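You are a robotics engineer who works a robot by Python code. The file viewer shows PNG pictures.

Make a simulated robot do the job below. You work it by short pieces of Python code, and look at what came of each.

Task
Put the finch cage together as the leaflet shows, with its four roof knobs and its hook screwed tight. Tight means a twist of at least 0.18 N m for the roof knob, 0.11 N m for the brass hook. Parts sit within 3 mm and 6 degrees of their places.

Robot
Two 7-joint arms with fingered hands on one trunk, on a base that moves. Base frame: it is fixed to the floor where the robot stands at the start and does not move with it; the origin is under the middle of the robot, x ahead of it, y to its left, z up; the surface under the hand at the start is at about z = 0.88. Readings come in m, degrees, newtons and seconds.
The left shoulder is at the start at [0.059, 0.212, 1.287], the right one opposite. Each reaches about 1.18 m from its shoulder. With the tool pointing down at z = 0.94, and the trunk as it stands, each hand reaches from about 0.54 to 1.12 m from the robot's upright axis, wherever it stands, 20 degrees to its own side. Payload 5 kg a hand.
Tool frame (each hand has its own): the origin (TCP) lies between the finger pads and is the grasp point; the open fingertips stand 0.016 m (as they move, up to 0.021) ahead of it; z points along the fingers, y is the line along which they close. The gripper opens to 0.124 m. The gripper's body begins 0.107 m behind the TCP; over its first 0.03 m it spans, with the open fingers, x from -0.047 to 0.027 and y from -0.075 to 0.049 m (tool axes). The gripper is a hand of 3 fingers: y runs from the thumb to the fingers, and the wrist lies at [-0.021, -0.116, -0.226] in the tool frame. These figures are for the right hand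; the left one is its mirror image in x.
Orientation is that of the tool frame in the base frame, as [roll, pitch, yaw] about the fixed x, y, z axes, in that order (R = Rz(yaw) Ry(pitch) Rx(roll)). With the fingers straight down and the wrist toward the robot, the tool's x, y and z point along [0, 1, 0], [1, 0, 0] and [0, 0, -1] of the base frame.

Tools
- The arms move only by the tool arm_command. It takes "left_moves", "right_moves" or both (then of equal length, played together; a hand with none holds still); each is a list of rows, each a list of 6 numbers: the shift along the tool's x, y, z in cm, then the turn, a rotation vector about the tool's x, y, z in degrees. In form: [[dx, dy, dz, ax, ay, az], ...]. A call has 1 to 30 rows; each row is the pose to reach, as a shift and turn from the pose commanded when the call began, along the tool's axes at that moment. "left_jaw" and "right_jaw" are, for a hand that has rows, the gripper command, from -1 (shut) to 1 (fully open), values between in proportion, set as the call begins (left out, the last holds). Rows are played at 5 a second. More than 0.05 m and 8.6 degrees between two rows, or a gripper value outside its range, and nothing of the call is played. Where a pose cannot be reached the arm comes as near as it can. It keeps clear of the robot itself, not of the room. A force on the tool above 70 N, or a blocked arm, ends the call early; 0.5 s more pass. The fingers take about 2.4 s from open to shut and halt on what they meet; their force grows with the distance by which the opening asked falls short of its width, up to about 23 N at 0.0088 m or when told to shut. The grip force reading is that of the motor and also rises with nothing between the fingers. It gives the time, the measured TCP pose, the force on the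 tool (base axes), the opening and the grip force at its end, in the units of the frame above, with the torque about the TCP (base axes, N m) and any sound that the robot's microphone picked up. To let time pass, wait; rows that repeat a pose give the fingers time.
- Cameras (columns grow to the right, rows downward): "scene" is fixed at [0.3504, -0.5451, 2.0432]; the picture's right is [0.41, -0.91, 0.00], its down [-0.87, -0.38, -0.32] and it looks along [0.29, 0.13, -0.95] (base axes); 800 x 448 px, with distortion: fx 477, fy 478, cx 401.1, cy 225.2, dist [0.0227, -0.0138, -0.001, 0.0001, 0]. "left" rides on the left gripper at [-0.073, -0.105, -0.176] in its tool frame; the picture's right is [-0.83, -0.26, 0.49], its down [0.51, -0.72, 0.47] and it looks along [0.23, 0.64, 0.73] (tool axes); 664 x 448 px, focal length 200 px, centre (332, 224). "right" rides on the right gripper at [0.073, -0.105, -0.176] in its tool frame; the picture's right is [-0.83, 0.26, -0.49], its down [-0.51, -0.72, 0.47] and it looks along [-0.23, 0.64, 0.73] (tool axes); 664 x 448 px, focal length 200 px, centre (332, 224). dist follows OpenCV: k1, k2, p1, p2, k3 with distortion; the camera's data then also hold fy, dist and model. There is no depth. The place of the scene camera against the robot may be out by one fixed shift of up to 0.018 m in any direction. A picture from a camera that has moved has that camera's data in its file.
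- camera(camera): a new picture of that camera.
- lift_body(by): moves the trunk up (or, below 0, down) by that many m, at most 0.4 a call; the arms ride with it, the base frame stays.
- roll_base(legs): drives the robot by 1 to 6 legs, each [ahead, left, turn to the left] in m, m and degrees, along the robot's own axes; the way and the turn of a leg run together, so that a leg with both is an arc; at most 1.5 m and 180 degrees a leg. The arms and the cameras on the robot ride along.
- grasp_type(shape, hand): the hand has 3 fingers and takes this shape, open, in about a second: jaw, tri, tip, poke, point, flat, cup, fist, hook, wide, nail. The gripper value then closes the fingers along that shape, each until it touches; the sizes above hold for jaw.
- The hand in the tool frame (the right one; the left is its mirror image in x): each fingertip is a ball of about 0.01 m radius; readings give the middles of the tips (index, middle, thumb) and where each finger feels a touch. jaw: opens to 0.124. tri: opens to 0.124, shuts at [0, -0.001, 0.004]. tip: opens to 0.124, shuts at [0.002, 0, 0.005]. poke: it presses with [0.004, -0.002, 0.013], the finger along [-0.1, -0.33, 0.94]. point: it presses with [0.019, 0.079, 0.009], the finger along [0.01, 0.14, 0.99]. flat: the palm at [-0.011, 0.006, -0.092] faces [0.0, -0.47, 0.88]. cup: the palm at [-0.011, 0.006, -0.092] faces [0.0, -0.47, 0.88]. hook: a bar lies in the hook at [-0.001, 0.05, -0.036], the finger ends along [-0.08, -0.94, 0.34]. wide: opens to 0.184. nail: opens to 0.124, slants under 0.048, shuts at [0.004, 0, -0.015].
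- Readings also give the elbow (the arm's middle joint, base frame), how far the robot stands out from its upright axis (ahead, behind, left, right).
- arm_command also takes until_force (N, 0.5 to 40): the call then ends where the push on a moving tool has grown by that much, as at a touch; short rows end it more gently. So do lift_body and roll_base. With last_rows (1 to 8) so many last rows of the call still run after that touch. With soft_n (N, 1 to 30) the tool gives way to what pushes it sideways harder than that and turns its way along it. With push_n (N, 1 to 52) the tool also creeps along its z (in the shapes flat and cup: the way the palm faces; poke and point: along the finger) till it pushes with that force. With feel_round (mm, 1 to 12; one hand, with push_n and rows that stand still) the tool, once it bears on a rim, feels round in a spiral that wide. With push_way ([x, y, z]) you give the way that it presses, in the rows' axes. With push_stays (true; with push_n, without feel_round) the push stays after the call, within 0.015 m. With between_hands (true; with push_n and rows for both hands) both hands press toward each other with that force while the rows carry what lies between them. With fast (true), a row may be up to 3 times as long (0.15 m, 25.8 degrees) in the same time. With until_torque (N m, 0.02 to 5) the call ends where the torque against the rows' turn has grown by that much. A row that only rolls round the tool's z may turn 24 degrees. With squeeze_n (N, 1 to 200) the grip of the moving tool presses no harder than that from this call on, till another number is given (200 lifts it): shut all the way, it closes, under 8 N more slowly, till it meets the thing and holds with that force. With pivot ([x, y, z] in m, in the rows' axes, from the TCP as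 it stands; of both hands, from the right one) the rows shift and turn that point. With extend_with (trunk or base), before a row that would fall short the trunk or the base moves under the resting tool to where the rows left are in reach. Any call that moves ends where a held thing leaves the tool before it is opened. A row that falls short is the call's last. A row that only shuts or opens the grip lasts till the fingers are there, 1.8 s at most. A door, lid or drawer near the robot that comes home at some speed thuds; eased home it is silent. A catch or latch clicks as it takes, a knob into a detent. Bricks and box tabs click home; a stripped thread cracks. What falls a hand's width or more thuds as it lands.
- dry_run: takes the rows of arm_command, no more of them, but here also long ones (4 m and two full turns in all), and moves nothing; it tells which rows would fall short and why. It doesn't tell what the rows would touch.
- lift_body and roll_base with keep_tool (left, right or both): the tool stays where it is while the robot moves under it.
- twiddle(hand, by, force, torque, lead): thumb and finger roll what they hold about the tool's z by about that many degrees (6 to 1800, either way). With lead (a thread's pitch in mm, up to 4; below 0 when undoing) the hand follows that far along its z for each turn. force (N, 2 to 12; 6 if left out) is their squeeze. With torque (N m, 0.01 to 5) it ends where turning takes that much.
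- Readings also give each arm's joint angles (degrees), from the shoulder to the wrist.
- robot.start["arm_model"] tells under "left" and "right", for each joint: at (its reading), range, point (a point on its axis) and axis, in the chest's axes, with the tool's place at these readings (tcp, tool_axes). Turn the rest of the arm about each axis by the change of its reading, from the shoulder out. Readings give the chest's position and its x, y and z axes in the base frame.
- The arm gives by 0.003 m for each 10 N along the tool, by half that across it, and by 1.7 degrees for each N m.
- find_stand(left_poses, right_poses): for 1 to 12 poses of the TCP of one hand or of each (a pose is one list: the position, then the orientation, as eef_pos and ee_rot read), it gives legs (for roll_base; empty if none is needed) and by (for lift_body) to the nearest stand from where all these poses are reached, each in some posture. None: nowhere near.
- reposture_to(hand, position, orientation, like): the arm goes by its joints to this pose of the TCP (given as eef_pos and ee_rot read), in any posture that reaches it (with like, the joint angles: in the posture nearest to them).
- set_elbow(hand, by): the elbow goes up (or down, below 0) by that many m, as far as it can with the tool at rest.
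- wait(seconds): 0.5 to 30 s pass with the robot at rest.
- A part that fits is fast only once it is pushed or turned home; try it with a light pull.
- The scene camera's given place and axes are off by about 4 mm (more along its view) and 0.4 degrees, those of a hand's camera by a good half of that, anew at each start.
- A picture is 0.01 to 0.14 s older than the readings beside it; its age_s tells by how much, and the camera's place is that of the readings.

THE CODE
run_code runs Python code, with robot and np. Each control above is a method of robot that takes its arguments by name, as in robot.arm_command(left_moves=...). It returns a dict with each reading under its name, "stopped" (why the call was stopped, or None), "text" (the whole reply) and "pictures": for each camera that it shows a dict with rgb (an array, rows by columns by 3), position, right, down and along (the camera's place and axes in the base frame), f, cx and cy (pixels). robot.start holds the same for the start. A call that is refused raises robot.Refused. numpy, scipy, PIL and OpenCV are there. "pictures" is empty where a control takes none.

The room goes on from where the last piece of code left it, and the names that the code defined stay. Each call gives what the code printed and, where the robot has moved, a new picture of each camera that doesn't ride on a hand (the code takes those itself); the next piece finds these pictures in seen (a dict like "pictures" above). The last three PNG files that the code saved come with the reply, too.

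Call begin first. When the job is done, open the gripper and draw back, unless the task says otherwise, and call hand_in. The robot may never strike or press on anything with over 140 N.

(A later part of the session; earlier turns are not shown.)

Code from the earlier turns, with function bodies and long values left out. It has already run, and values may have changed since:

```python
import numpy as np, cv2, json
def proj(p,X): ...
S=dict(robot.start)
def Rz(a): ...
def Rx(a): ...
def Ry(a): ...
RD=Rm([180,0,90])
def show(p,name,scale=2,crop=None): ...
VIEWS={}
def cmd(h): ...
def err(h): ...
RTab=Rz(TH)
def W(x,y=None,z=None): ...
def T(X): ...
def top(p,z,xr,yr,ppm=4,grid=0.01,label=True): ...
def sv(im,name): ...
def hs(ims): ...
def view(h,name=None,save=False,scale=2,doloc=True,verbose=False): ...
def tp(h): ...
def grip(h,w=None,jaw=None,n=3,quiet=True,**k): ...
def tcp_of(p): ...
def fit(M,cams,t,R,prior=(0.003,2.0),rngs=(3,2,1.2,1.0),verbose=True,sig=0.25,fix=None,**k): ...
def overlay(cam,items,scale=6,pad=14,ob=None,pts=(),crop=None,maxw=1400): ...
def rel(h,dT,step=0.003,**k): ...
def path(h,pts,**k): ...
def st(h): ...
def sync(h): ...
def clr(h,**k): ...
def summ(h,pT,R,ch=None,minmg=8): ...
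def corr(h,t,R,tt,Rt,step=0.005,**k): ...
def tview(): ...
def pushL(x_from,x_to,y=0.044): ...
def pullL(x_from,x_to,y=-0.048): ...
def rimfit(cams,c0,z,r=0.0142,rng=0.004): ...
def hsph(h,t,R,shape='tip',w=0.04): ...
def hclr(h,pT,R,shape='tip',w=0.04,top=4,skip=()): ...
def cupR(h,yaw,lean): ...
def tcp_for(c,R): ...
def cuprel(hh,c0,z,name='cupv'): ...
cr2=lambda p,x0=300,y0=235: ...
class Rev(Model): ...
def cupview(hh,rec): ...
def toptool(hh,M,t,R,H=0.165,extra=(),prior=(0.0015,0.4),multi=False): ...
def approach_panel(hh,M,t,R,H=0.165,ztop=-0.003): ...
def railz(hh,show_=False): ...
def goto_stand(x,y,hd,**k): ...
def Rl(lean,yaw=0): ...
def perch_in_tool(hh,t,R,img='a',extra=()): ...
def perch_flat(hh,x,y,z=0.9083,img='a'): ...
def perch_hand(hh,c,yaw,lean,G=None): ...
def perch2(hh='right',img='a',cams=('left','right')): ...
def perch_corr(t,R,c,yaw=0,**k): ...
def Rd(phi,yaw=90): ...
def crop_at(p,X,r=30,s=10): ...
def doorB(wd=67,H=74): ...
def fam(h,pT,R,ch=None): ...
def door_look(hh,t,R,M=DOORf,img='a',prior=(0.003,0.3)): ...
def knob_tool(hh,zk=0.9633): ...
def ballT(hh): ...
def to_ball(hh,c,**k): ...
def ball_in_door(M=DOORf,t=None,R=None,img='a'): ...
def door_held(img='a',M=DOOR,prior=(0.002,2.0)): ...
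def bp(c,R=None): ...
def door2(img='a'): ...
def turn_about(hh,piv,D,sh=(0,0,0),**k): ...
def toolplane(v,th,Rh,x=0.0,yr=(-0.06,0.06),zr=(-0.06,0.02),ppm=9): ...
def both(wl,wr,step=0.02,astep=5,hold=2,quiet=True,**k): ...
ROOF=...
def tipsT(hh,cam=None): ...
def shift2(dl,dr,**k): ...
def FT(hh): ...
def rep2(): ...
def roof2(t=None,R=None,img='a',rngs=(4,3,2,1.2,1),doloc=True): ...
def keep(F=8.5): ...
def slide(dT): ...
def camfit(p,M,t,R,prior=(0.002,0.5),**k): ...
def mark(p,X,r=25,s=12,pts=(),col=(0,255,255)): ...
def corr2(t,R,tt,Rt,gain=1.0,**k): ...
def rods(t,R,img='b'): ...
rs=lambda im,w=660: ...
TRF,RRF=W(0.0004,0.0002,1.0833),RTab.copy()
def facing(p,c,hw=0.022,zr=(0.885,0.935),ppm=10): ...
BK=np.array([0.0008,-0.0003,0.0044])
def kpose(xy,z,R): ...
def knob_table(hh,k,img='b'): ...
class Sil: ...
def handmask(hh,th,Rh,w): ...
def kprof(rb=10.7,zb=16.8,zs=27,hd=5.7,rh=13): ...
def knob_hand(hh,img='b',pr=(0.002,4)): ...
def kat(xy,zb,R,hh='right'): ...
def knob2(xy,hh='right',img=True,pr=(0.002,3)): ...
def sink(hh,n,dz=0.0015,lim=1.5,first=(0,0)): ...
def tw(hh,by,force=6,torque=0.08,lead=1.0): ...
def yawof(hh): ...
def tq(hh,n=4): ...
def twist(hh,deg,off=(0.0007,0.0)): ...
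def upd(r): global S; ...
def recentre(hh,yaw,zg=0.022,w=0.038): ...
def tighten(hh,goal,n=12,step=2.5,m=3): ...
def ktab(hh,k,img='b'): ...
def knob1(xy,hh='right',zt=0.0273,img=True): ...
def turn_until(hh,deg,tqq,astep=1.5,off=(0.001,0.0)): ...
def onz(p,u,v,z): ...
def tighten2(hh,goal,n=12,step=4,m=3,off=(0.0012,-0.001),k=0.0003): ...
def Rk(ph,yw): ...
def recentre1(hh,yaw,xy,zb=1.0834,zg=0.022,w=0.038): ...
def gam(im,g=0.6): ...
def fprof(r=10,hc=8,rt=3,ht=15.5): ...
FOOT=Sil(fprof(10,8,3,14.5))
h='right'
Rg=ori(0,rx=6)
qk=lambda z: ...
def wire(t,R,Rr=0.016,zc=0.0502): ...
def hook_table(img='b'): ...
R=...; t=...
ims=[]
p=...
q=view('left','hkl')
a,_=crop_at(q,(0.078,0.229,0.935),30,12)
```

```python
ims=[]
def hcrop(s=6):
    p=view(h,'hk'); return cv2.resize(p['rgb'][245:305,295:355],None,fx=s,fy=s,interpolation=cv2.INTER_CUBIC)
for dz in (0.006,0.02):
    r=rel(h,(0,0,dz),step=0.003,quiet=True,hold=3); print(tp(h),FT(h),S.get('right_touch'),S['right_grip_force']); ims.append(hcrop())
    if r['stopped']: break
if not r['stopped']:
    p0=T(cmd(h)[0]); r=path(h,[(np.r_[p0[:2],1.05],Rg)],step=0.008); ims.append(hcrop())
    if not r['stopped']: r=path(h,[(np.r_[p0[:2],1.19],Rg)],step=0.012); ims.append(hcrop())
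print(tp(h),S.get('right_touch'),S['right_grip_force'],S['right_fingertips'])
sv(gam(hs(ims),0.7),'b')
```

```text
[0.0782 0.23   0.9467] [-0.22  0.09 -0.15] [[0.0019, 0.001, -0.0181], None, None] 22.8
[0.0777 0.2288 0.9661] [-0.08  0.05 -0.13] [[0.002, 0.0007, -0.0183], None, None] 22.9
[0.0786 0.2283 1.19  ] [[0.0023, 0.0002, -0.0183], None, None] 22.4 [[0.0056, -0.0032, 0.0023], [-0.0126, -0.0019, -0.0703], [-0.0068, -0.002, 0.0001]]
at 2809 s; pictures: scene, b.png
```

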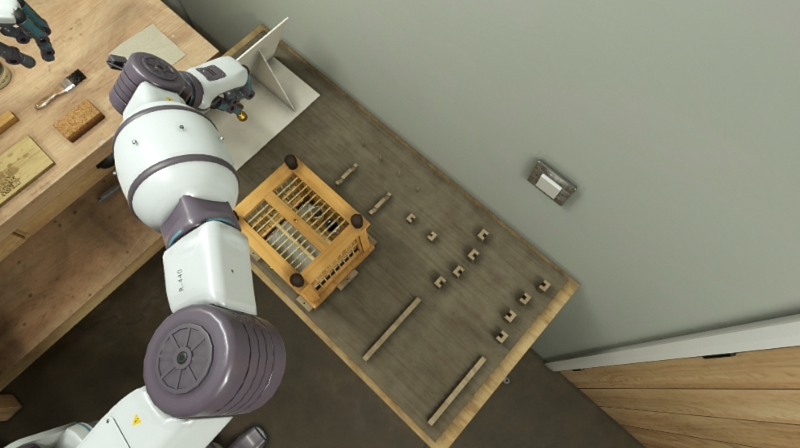

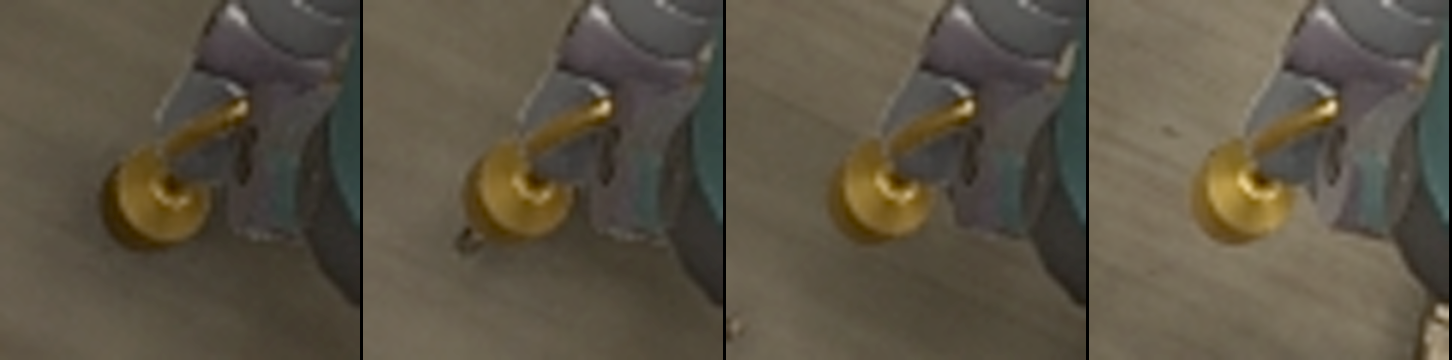

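```python
Rp=RTab@Rz(25)@RTab.T@Rg
r=path(h,[((0.0,0.0,1.185),Rp)],step=0.012,astep=2); st(h)
r=path(h,[((0.0,-0.002,1.162),Rp)],step=0.006,astep=2,hold=3)
def Lob(yw,ln): return RTab@Rz(yw)@Ry(-ln)@RD
for q_,R_ in (((0.11,0.15,1.17),Lob(-65,0)),((0.11,0.12,1.16),Lob(-65,20)),((0.11,0.10,1.16),Lob(-65,30))):
    print(hclr('left',q_,R_,'tip',0.012,top=2),summ('left',q_,R_),(RTab.T@R_)[:,2].round(2))
path('left',[((0.03,0.27,1.28),Lob(-50,10)),((0.11,0.12,1.17),Lob(-65,20))],step=0.02,astep=4); st('left'); clr('left')
q=view('left','hkl'); show(q,'a',2)
```

```text
right [0.0004 0.0004 1.1842] elbow [-0.3  -0.48  1.46] [112.3, 38.8, -104.4, 106.9, 73.8, -52.0, 53.8] w 0.0
[(0.0448, 'index', 'knobFL'), (0.0607, 'thumb', 'knobFL')] elbow z 1.17..1.52 best (1.39, 52, 5, (0.129, 'palm', 'knobFL'), 0.049) [ 0. -0. -1.]
[(0.0282, 'thumb', 'knobFL'), (0.0364, 'index', 'knobFL')] elbow z 1.15..1.42 best (1.24, 60, 6, (0.065, 'fore', 'leaflet'), 0.05) [ 0.14 -0.31 -0.94]
[(0.0203, 'thumb', 'knobFL'), (0.0391, 'index', 'knobFL')] elbow z 1.19..1.36 best (1.24, 51, 5, (0.045, 'fore', 'leaflet'), 0.059) [ 0.21 -0.45 -0.87]
left [0.1104 0.119  1.1722] elbow [-0.33  0.53  1.3 ] [84.8, 44.3, -72.8, 82.8, 112.4, -47.8, -39.8] w 0.0119
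  clear left [(0.096, 'fore', 'leaflet'), (0.118, 'wrist', 'leaflet'), (0.12, 'fore1', 'leaflet')] camself 0.058
at 2821 s; pictures: scene, a.png
```

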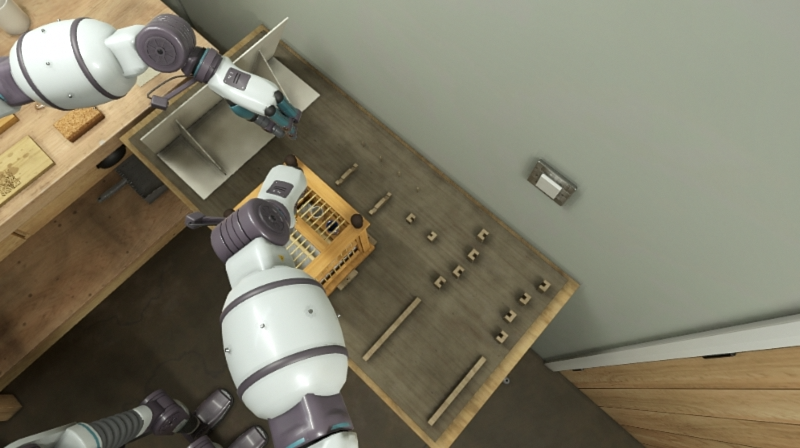

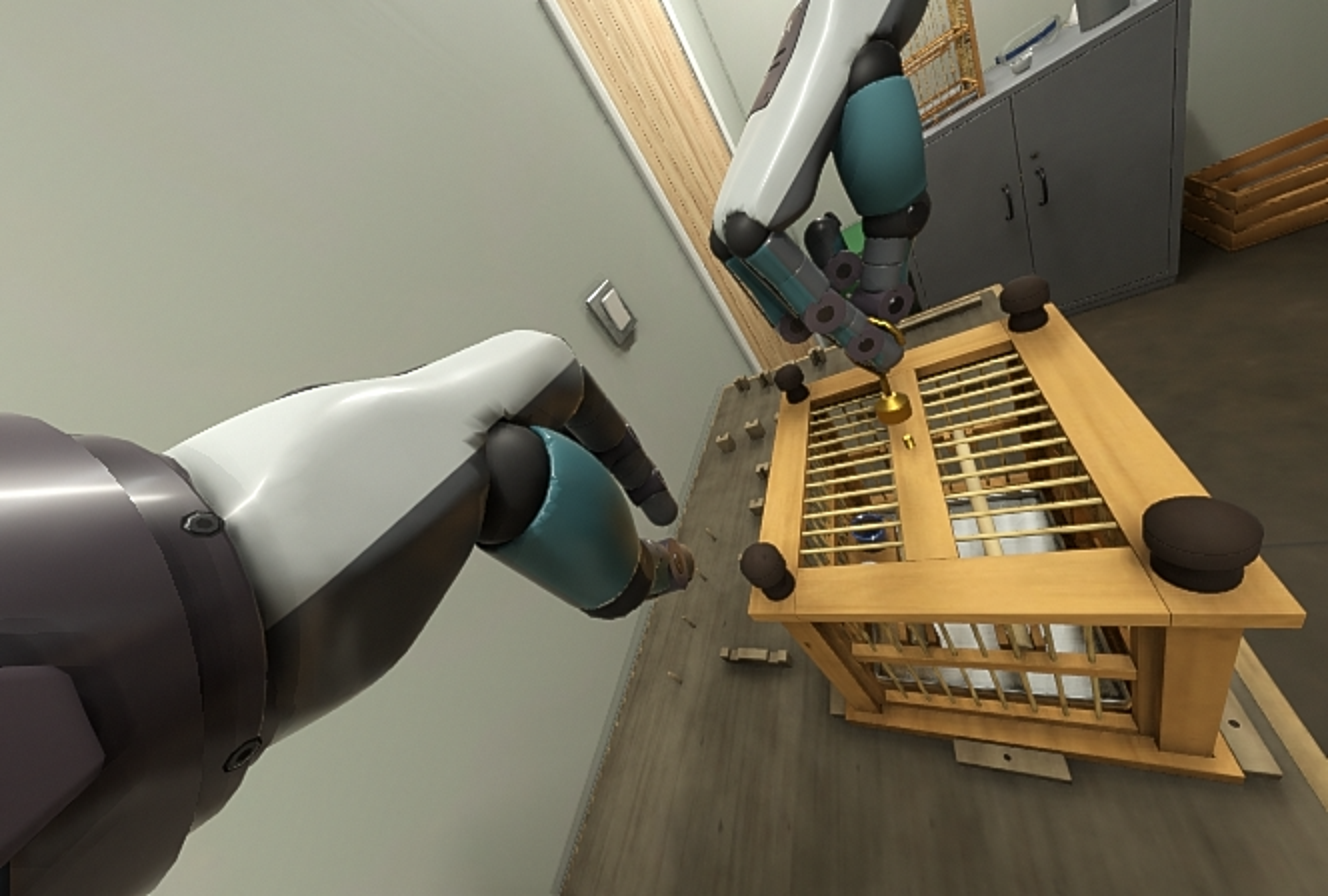

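```python
def two():
    p=camfit(view('right'),ROOF,TRF,RRF); q=camfit(view('left'),ROOF,TRF,RRF); VIEWS['kp']=p; VIEWS['kq']=q; return p,q
p,q=two()
def azel(c,X):
    dT=RTab.T@(W(X)-c['position']); return round(np.degrees(np.arctan2(dT[1],dT[0])),1),round(np.degrees(np.arcsin(-dT[2]/np.linalg.norm(dT))),1),round(np.linalg.norm(dT),3)
print(azel(p,(0,0,1.115)),azel(q,(0,0,1.115)),T(tcp_of(p)[0]),tp(h))
sv(hs([facing(c_,(0.0004,0.0002),0.03,(1.075,1.19),8) for c_ in (p,q)]),'b')
```

```text
(np.float64(-1.2), np.float64(62.5), np.float64(0.257)) (np.float64(-83.7), np.float64(38.7), np.float64(0.299)) [ 0.0004 -0.003   1.1625] [ 0.001  -0.0027  1.1617]
at 2821 s; pictures: b.png
```

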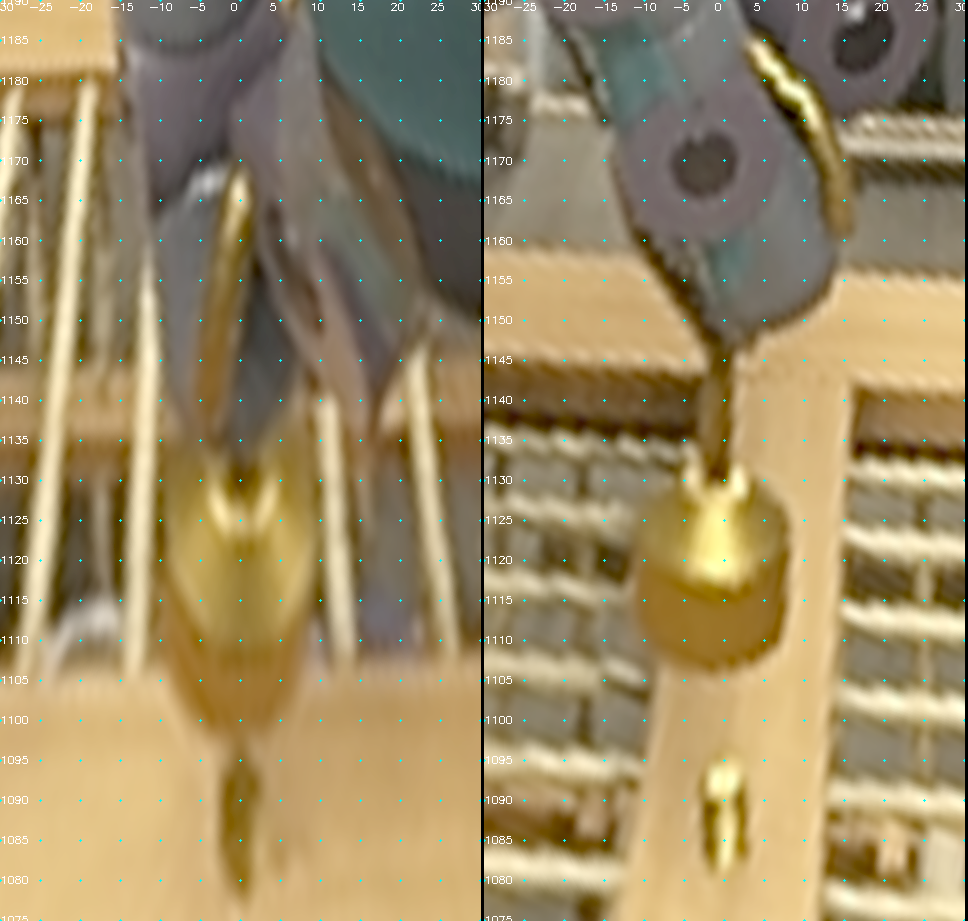

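```python
def foot2(t0,R0=None,img=True,zr=(1.075,1.15)):
    p,q=two(); th,Rh=tcp_of(p); FOOT.mask=None
    t,R=fit(FOOT,[p,q],W(t0),RTab if R0 is None else R0,prior=(0.001,2),rngs=(1.2,1,1),need=None); print('foot',T(t),'tilt',np.degrees((RTab.T@R[:,2])[:2]).round(1),'in tool',(Rh.T@(t-th)*1000).round(1))
    if img:
        sv(hs([facing(c_,(0.0004,0.0002),0.022,zr,10) for c_ in (p,q)]),'b')
        sv(hs([overlay(c_,[(FOOT,t,R)],pad=14,ob=o_,scale=12) for c_,o_ in zip((p,q),fit.ob)]),'a')
    return t,R
t,R=foot2((0.002,0.0005,1.115),img=False)
rel(h,(-0.0015,-0.0003,-0.0195),step=0.004,quiet=True,hold=3); print(FT(h))
t,R=foot2((0.0005,0.0002,1.0955))
```

```text
fit n [90, 108] med 0.18 d [-0.2  0.3  1. ] [-8.72 -0.24 -0.32] sd [0.14 0.17 0.14] [1.38 1.43 2.07]
foot [0.0018 0.0008 1.116 ] tilt [-0.2  8.7] in tool [-2.   2.8 46.6]
[ 0.22  0.01 -0.3 ]
  fit n [95, 108] med 0.17 d [-0.4 -0.5  0.4] [-5.2  -0.07 -0.  ] sd [0.13 0.12 0.15] [1.46 1.29 1.99]
foot [ 0.0001 -0.0003  1.0959] tilt [-0.1  5.2] in tool [-2.3  2.9 47.4]
at 2823 s; pictures: scene, b.png, a.png
```

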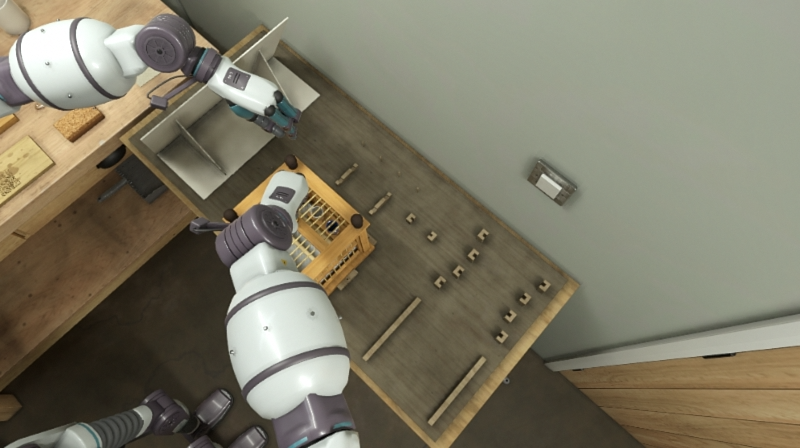

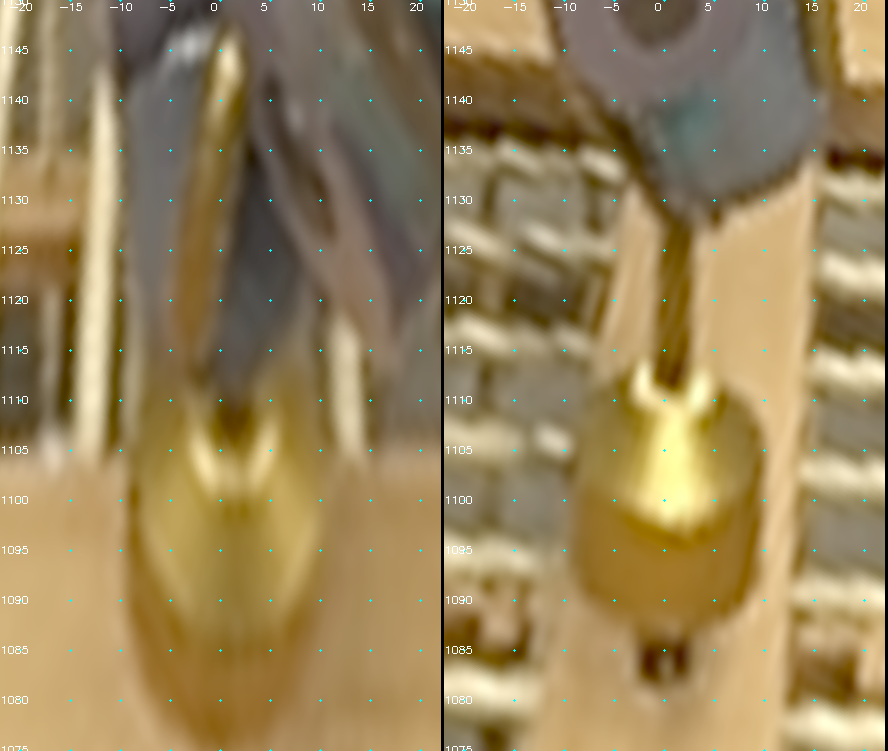

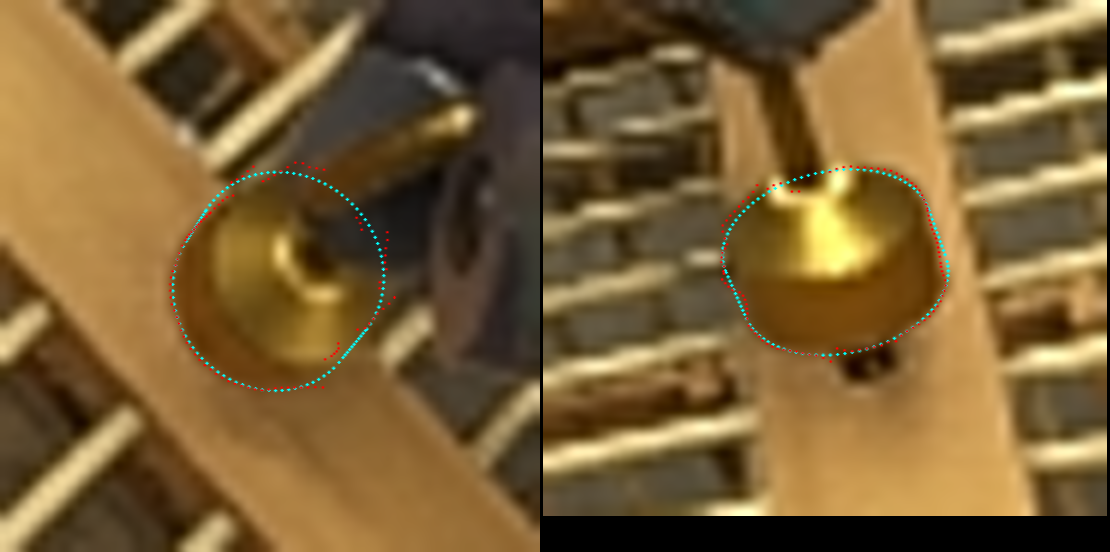

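```python
sink(h,7,dz=0.0013,first=(0.0006,0.0007),lim=1.0)
t,R=foot2((0.0004,0.0002,1.088))
```

```text
0 [-0.0009 -0.0016  1.1412] [ 0.0004 -0.0016  1.141 ] [-0.06  0.2  -0.49] 0.0
1 [-0.0009 -0.0016  1.1399] [ 0.0004 -0.0012  1.1399] [-0.   -0.12 -0.22] 0.0
2 [-0.0009 -0.0016  1.1386] [ 0.0014 -0.0016  1.1384] [ 0.14  0.09 -0.48] 0.0
3 [-0.0009 -0.0016  1.1373] [ 0.0001 -0.0038  1.1364] [ 0.03  0.11 -0.3 ] 0.0
4 [-0.0009 -0.0016  1.136 ] [-0.0007 -0.002   1.1359] [-0.01 -0.1   0.12] 0.0
5 [-0.0009 -0.0016  1.1347] [-0.0008 -0.0009  1.1345] [ 0.14 -0.06 -0.07] 0.0
6 [-0.0009 -0.0016  1.1334] [ 0.0005 -0.0012  1.1337] [ 0.28 -0.02 -0.58] 0.0
  fit n [45, 101] med 0.2 d [ 0.9  1.7 -0.7] [20.79 -0.13 -0.18] sd [0.13 0.26 0.21] [2.57 1.46 2.  ]
foot [0.0013 0.0019 1.0873] tilt [ -0.2 -20.3] in tool [-2.3  3.5 46.9]
at 2832 s; pictures: scene, b.png, a.png
```

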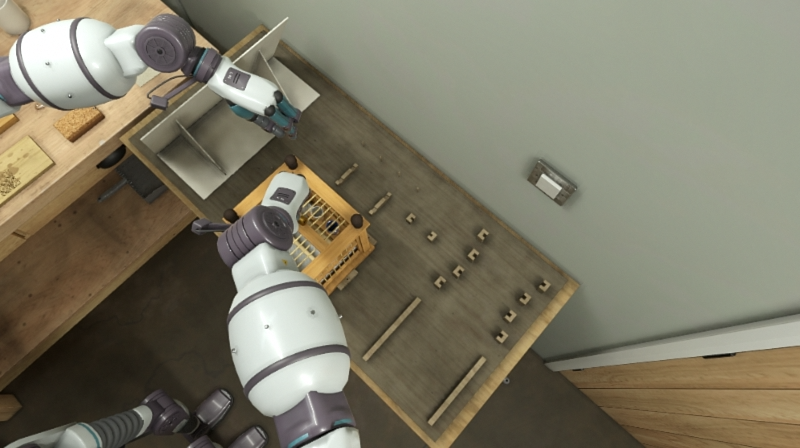

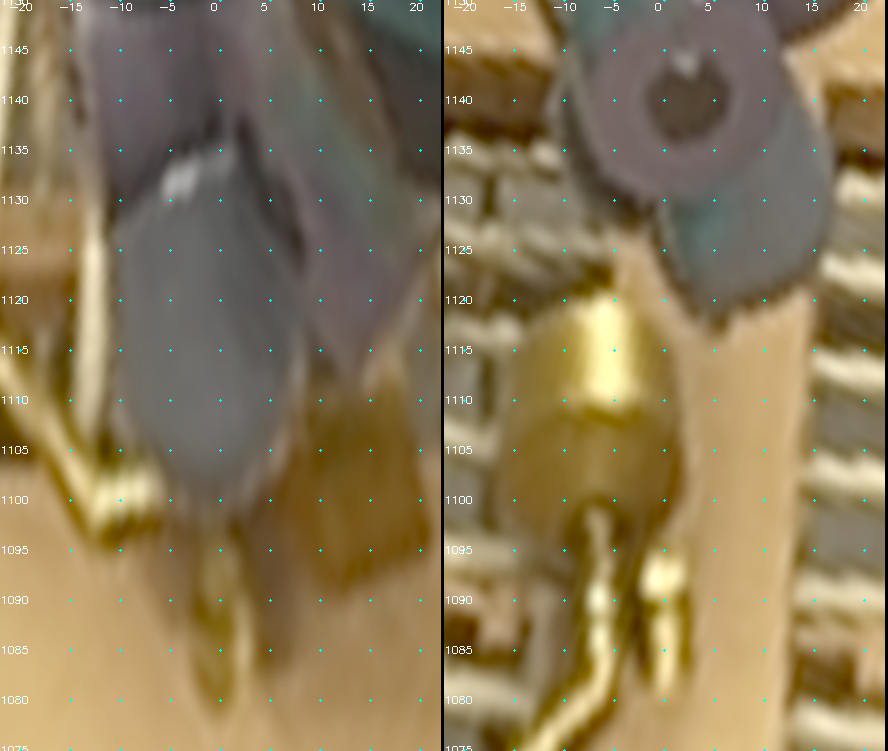

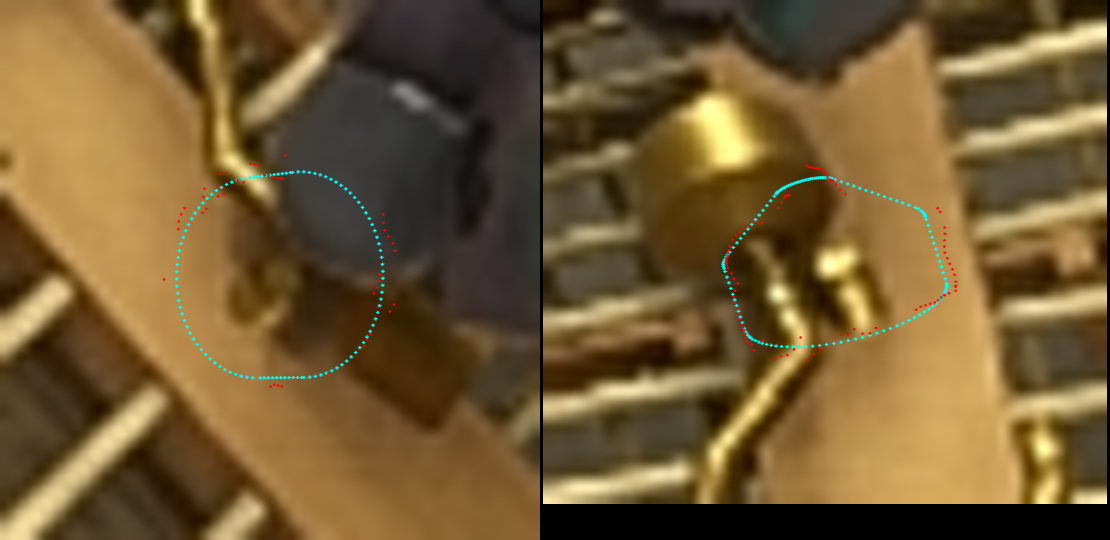

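```python
r=upd(robot.wait(seconds=1)); print(r['text'])
p,q=two()
a,_=crop_at(p,(0,0.015,1.09),50,7); b,_=crop_at(q,(0,0.015,1.09),50,7); sv(hs([a,b]),'a')
sv(hs([top(c_,1.086,(-0.05,0.05),(-0.04,0.08),ppm=6) for c_ in (p,q)]),'b')
```

```text
time: 2835.0
left_eef_pos: [0.6934, -0.1219, 1.1721]
left_ee_rot: [159.8, 0.2, 6.8]
left_wrist_force: [0.2, 0.7, -0.2]
left_mean force: [-0.02, 0.05, 0.06]
left_ft_torque: [-0.01, 0.01, 0.02]
left_gripper_width: 0.0119
left_grip_force: 0.0
left_shape: tip
left_fingertips: [[-0.0026, 0.0145, 0.0051], [0.0124, -0.004, -0.0566], [-0.0005, -0.0162, 0.0045]]
left_joint angles: [84.8, 44.3, -72.8, 82.9, 112.4, -47.8, -39.8]
left_elbow: [0.4076, 0.4036, 1.3012]
right_eef_pos: [0.5491, -0.201, 1.1336]
right_ee_rot: [179.8, -5.8, 96.5]
right_wrist_force: [0.1, 0.1, 0.0]
right_mean force: [0.0, -0.07, -0.34]
right_ft_torque: [-0.03, 0.02, -0.03]
right_gripper_width: 0.0
right_grip_force: 23.6
right_shape: tip
right_fingertips: [[0.0071, -0.0046, 0.0014], [-0.0132, -0.004, -0.0564], [-0.0092, -0.0003, 0.0008]]
right_joint angles: [108.8, 38.7, -106.0, 107.2, 68.5, -49.6, 56.4]
right_elbow: [0.1262, -0.5598, 1.4365]
trunk travel left (down, up): [-0.558, 0.005]
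robot x, y, heading: [-0.1044, 0.0205, -18.2]
stands out: [0.845, 0.26, 0.611, 0.569]
chest position: [-0.1135, 0.0269, 1.3778]
chest axes: [[0.9407, -0.3082, -0.1417], [0.3114, 0.9503, 0.0], [0.1347, -0.0441, 0.9899]]
at 2836 s; pictures: scene, a.png, b.png
```

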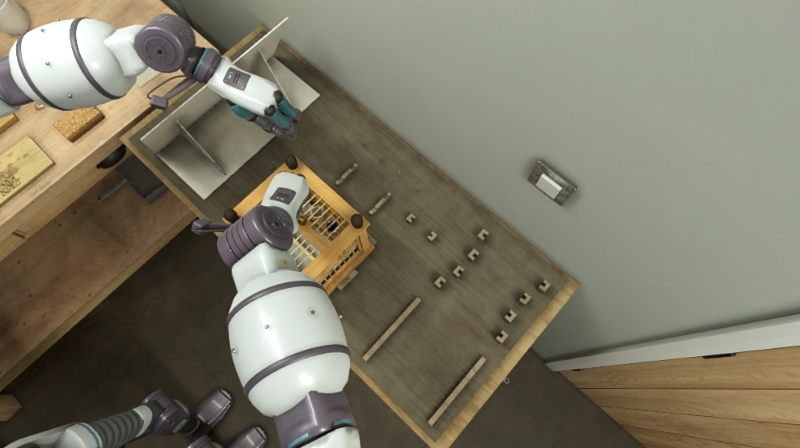

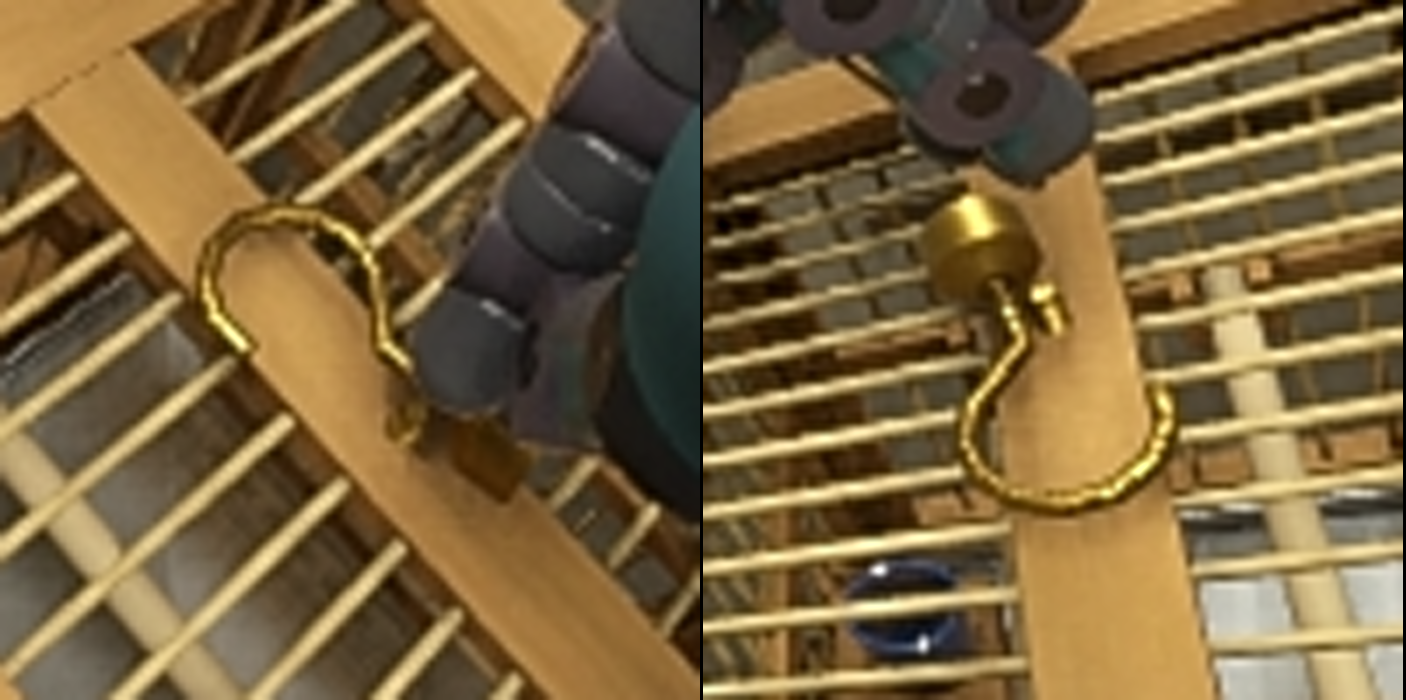

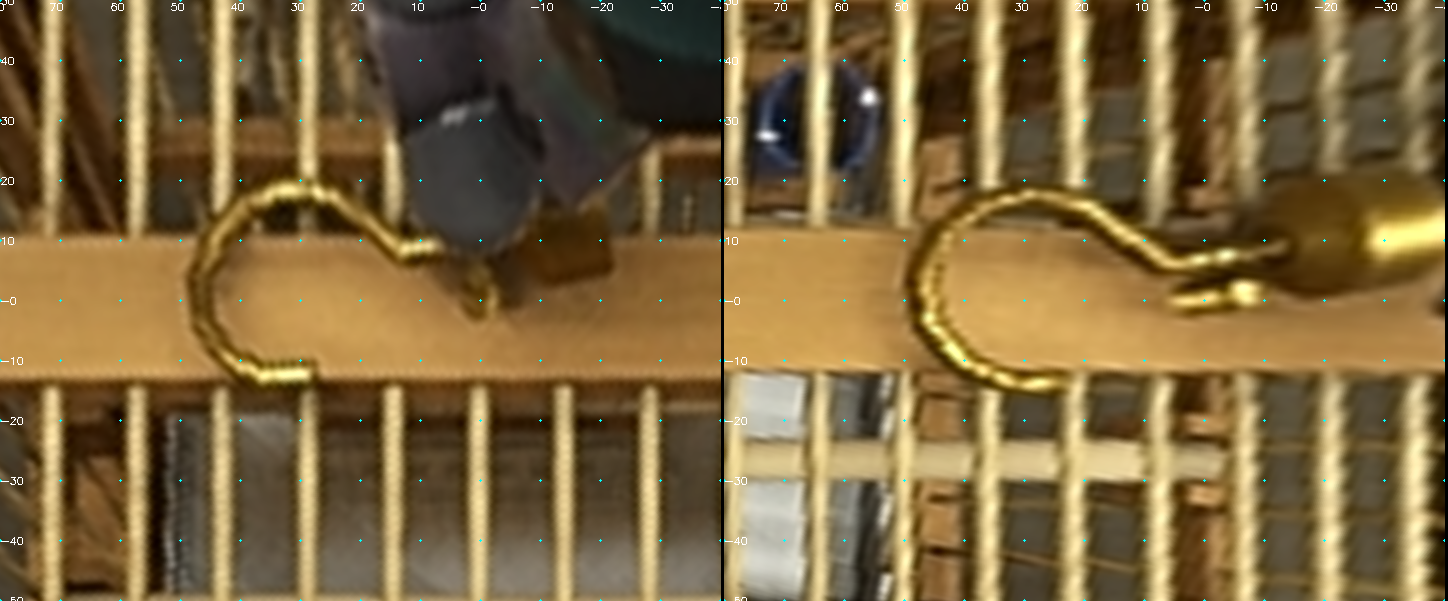

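```python
rel(h,(0,0,0.04),step=0.008,quiet=True)
grip(h,0.034,n=6,squeeze_n=200); print(S['right_fingertips'],S['right_gripper_width'])
path(h,[((0.03,-0.035,1.16),Rl(0,10))],step=0.01,astep=3,hold=3)
p,q=two(); VIEWS['ly1']=p; VIEWS['ly2']=q
sv(hs([gam(top(c_,1.0933,(-0.03,0.04),(-0.04,0.06),ppm=7),0.8) for c_ in (p,q)]),'b')
print(azel(p,(0.01,-0.015,1.093)),azel(q,(0.01,-0.015,1.093)))
a,_=crop_at(p,(0.01,-0.0,1.09),30,11); b,_=crop_at(q,(0.01,-0.0,1.09),30,11); sv(hs([a,b]),'a')
```

```text
[[0.0004, 0.0275, 0.0051], [-0.0132, -0.004, -0.0564], [0.0002, -0.0281, 0.0038]] 0.0319
(np.float64(-19.4), np.float64(67.1), np.float64(0.261)) (np.float64(-81.7), np.float64(40.0), np.float64(0.326))
at 2843 s; pictures: scene, b.png, a.png
```

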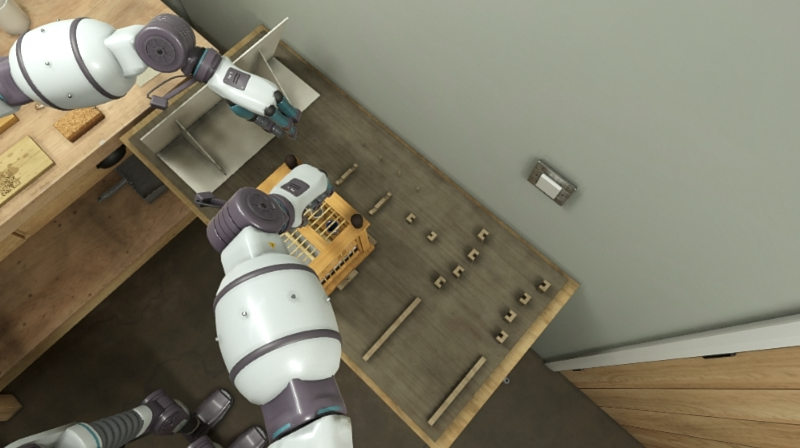

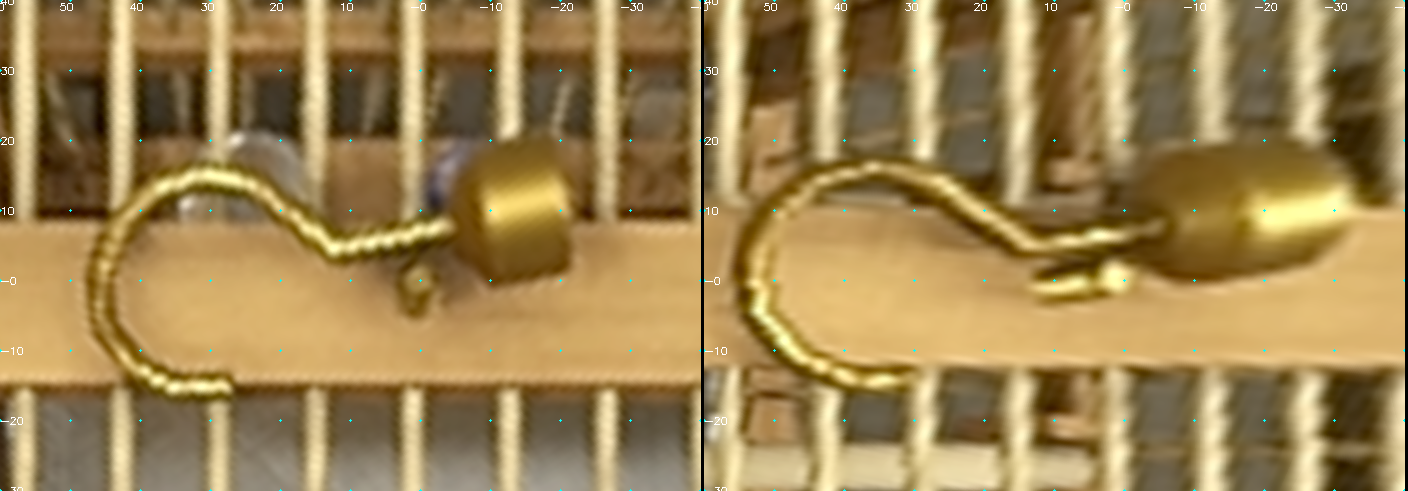

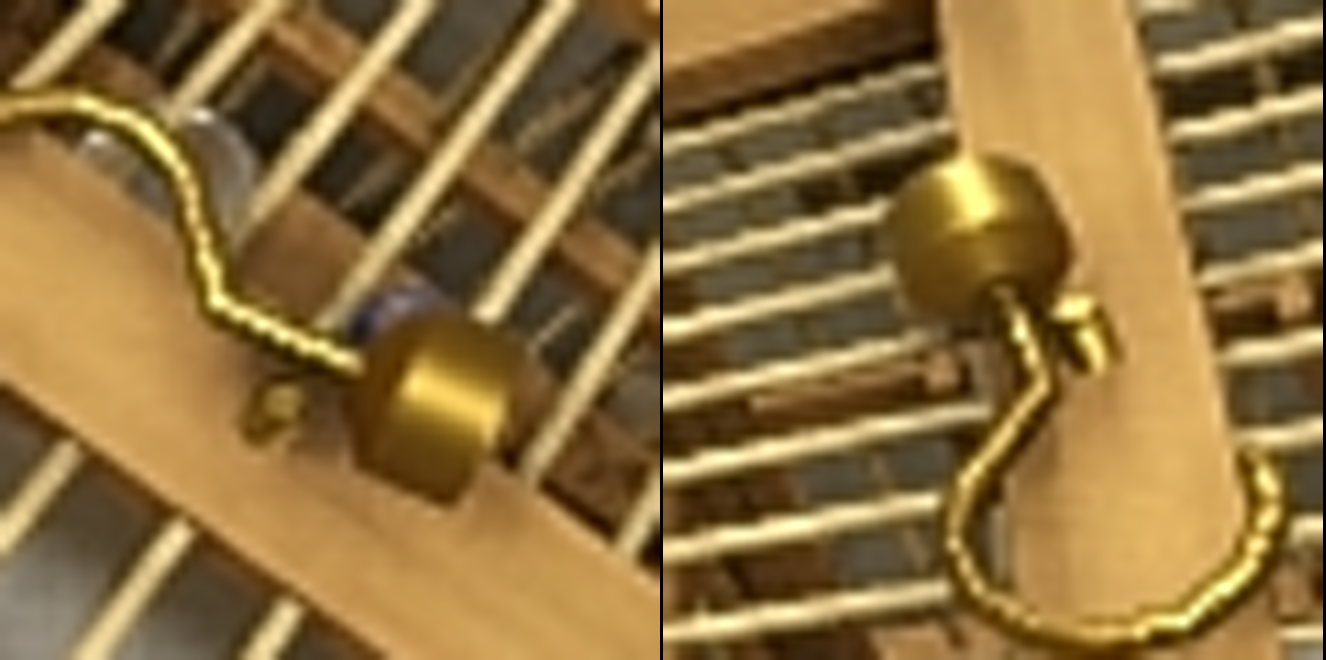

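```python
def Rhook(az,inc):
    a=np.array([np.cos(np.radians(az))*np.cos(np.radians(inc)),np.sin(np.radians(az))*np.cos(np.radians(inc)),np.sin(np.radians(inc))]); y=np.cross([0,0,1.],a); y/=np.linalg.norm(y); return RTab@np.stack([np.cross(y,a),y,a],1)
R0=Rhook(101.3,-6); t0=W(0.0113,-0.021,1.0938)
for pr_ in ((10,8,3,14.5),(9.7,10,3,15.5),(9.5,10,3,15.5),(9.5,9,3,15),(10,10,3,16)):
    F_=Sil(fprof(*pr_)); t_,R_=fit(F_,[p,q],t0,R0,prior=(0.001,2),rngs=(1.2,1,1),need=None); a_=RTab.T@R_[:,2]; print(pr_,T(t_),np.degrees(np.arctan2(a_[1],a_[0])).round(1),np.degrees(np.arcsin(a_[2])).round(1))
FOOT=Sil(fprof(9.7,10,3,15.5)); tF,RF_=fit(FOOT,[p,q],t0,R0,prior=(0.001,1),rngs=(1.2,1,1),need=None)
sv(hs([overlay(c_,[(FOOT,tF,RF_)],pad=12,ob=o_,scale=10,pts=wire(tF,RF_)) for c_,o_ in zip((p,q),fit.ob)]),'a')
def Rpk(ph,yw): return RTab@Rz(yw)@Rx(-ph)@RD    # +ph: top of the hand toward tool +x (the loop)
for ph in (40,50,58):
    R_=Rpk(ph,11); q_=T(W(0.0105,-0.0165,1.096)-R_@BK); print('pick',ph,(RTab.T@R_)[:,2].round(2),hclr(h,q_,R_,'tip',0.034,top=3,skip=('roof','perchB','perchF')),summ(h,q_,R_))
for ph,yw in ((-40,0),(-40,20),(-32,20),(-40,-20)):
    R_=Rpk(ph,yw); q_=T(W(0,0,1.095)-R_@BK); print('place',ph,yw,hclr(h,q_,R_,'tip',0.034,top=2,skip=('roof',)),summ(h,q_,R_))
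```

```text
fit n [132, 118] med 0.16 d [-1.4  0.   1.3] [-0.21  2.33 -9.84] sd [0.17 0.08 0.13] [0.61 1.17 1.84]
(10, 8, 3, 14.5) [ 0.011  -0.0196  1.0951] 101.3 -8.3
  fit n [174, 105] med 0.16 d [-1.1  0.2  1.9] [ 0.13 -2.09  0.05] sd [0.14 0.07 0.08] [0.55 0.85 1.99]
(9.7, 10, 3, 15.5) [ 0.0107 -0.0191  1.0947] 101.2 -3.9
  fit n [171, 102] med 0.18 d [-1.1  0.4  1.9] [ 0.24 -2.42  0.04] sd [0.15 0.07 0.09] [0.59 0.92 1.99]
(9.5, 10, 3, 15.5) [ 0.0105 -0.0191  1.0947] 101.1 -3.6
  fit n [166, 119] med 0.22 d [-1.5  0.3  1.8] [ 0.08 -0.8   0.15] sd [0.16 0.07 0.09] [0.55 0.88 1.94]
(9.5, 9, 3, 15) [ 0.0106 -0.0192  1.0951] 101.2 -5.2
  fit n [178, 106] med 0.17 d [-1.  -0.   1.7] [ 0.45 -0.54 -0.07] sd [0.14 0.07 0.09] [0.54 0.81 1.99]
(10, 10, 3, 16) [ 0.011  -0.0193  1.0946] 100.8 -5.5
  fit n [174, 105] med 0.16 d [-1.1  0.2  1.9] [ 0.13 -1.9   0.03] sd [0.14 0.07 0.08] [0.5  0.85 1.  ]
pick 40 [ 0.12 -0.63 -0.77] [(0.0355, 'index', 'back'), (0.0435, 'index', 'knobFL'), (0.0504, 'thumb', 'frontc')] elbow z 1.32..1.58 best (1.46, 23, 6, (0.059, 'cam', 'knobNL'), 0.146)
pick 50 [ 0.15 -0.75 -0.64] [(0.0337, 'index', 'knobFL'), (0.0343, 'index', 'back'), (0.036, 'thumb', 'knobNL')] elbow z 1.39..1.58 best (1.46, 17, 6, (0.043, 'cam', 'knobNL'), 0.142)
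pick 58 [ 0.16 -0.83 -0.53] [(0.023, 'thumb', 'knobNL'), (0.0279, 'index', 'knobFL'), (0.0312, 'palmA', 'knobNL')] elbow z 1.45..1.51 best (1.51, 16, 3, (0.036, 'cam', 'knobNL'), 0.146)
place -40 0 [(0.0347, 'middle', 'knobFR'), (0.0433, 'index', 'back')] elbow z 1.04..1.5 best (1.04, 32, 4, (np.float64(0.032), 'elbow', 'table'), 0.145)
place -40 20 [(0.0345, 'middle', 'knobFR'), (0.0352, 'palmB', 'knobFR')] elbow z 1.02..1.49 best (1.06, 42, 4, (0.036, 'palm', 'knobFR'), 0.122)
place -32 20 [(0.0445, 'index', 'back'), (0.0465, 'middle', 'knobFR')] elbow z 1.03..1.52 best (1.07, 40, 6, (0.05, 'palm', 'knobFR'), 0.123)
place -40 -20 [(0.0431, 'thumb', 'frontc'), (0.0469, 'index', 'back')] elbow z 1.06..1.49 best (1.06, 25, 4, (0.048, 'palm', 'knobNR'), 0.16)
at 2843 s; pictures: a.png
```

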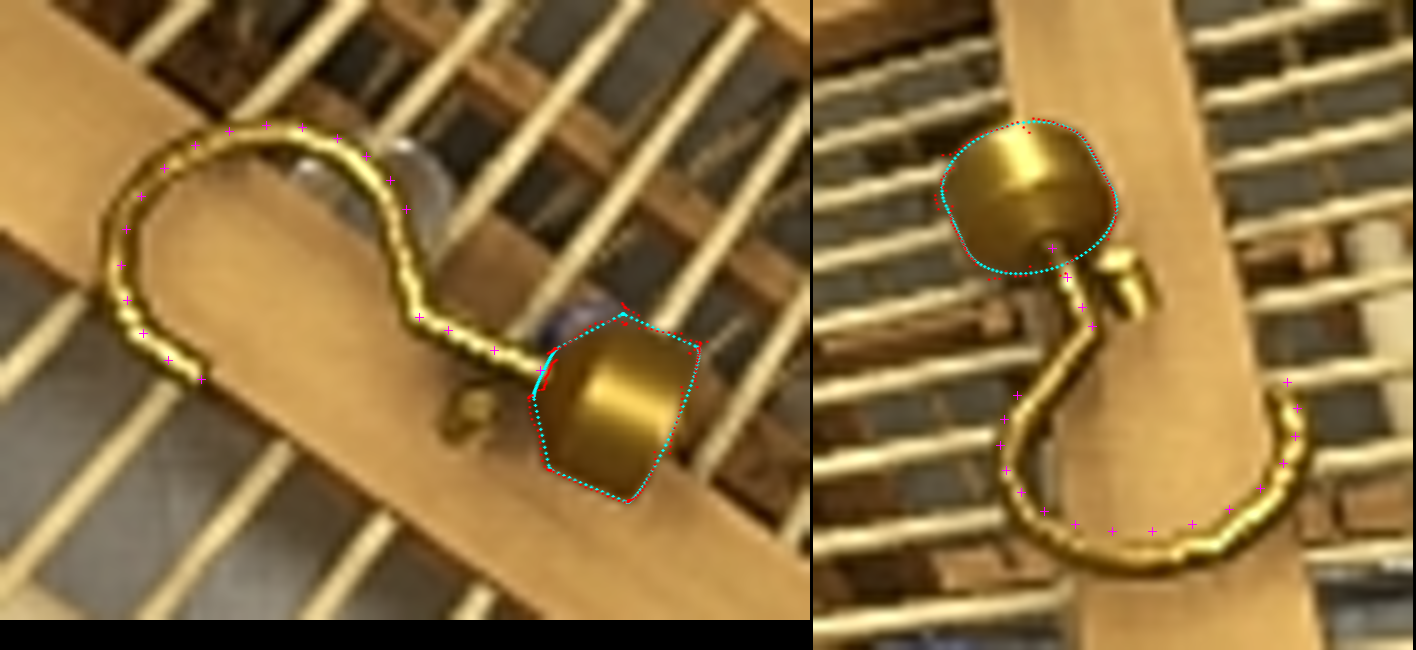

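```python
path('left',[((0.16,0.16,1.25),Lob(-62,10)),((0.22,0.16,1.25),Lob(-62,10))],step=0.02,astep=4); st('left'); clr('left')
GP=np.array([0.0095,-0.0129,1.0960]); Rg=Rpk(50,11)
grip(h,0.030,n=3)
qg=lambda dz,d=(0,0):T(W(GP+[d[0],d[1],dz])-Rg@BK)
path(h,[(qg(0.055),Rg)],step=0.01,astep=3); st(h); clr(h)
path(h,[(qg(0.028),Rg)],step=0.005,hold=3,until_force=3); st(h); clr(h); print(err(h),S['right_gripper_width'],S['right_fingertips'])
p,q=two(); show(p,'a',2); show(q,'b',2)
```

```text
left [0.2174 0.1608 1.251 ] elbow [-0.25  0.43  1.38] [96.7, 30.2, -74.4, 52.9, 111.7, -65.5, -44.4] w 0.0119
  clear left [(np.float64(0.114), 'palm', 'wall'), (np.float64(0.138), 'wrist', 'wall'), (np.float64(0.161), 'fore1', 'wall')] camself 0.028
right [ 0.0111 -0.0101  1.1545] elbow [-0.23 -0.26  1.52] [117.5, 10.7, -119.7, 101.1, 55.2, -95.4, 64.4] w 0.0284
  clear right [(0.086, 'cam', 'knobNL'), (0.092, 'palm', 'knobFL'), (0.107, 'palm', 'knobNL')] camself 0.142
right [ 0.0098 -0.0105  1.1269] elbow [-0.21 -0.26  1.5 ] [115.2, 10.2, -120.5, 100.5, 53.4, -95.2, 65.7] w 0.0284
  clear right [(0.064, 'cam', 'knobNL'), (0.069, 'palm', 'knobFL'), (0.081, 'palm', 'knobNL')] camself 0.143
(array([ 0.3, -0.6, -0.5]), array([ 0.19, -0.09, -0.25])) 0.0284 [[0.0026, 0.0251, 0.0048], [-0.0132, -0.004, -0.0564], [0.0003, -0.0249, 0.0042]]
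at 2853 s; pictures: scene, a.png, b.png
```

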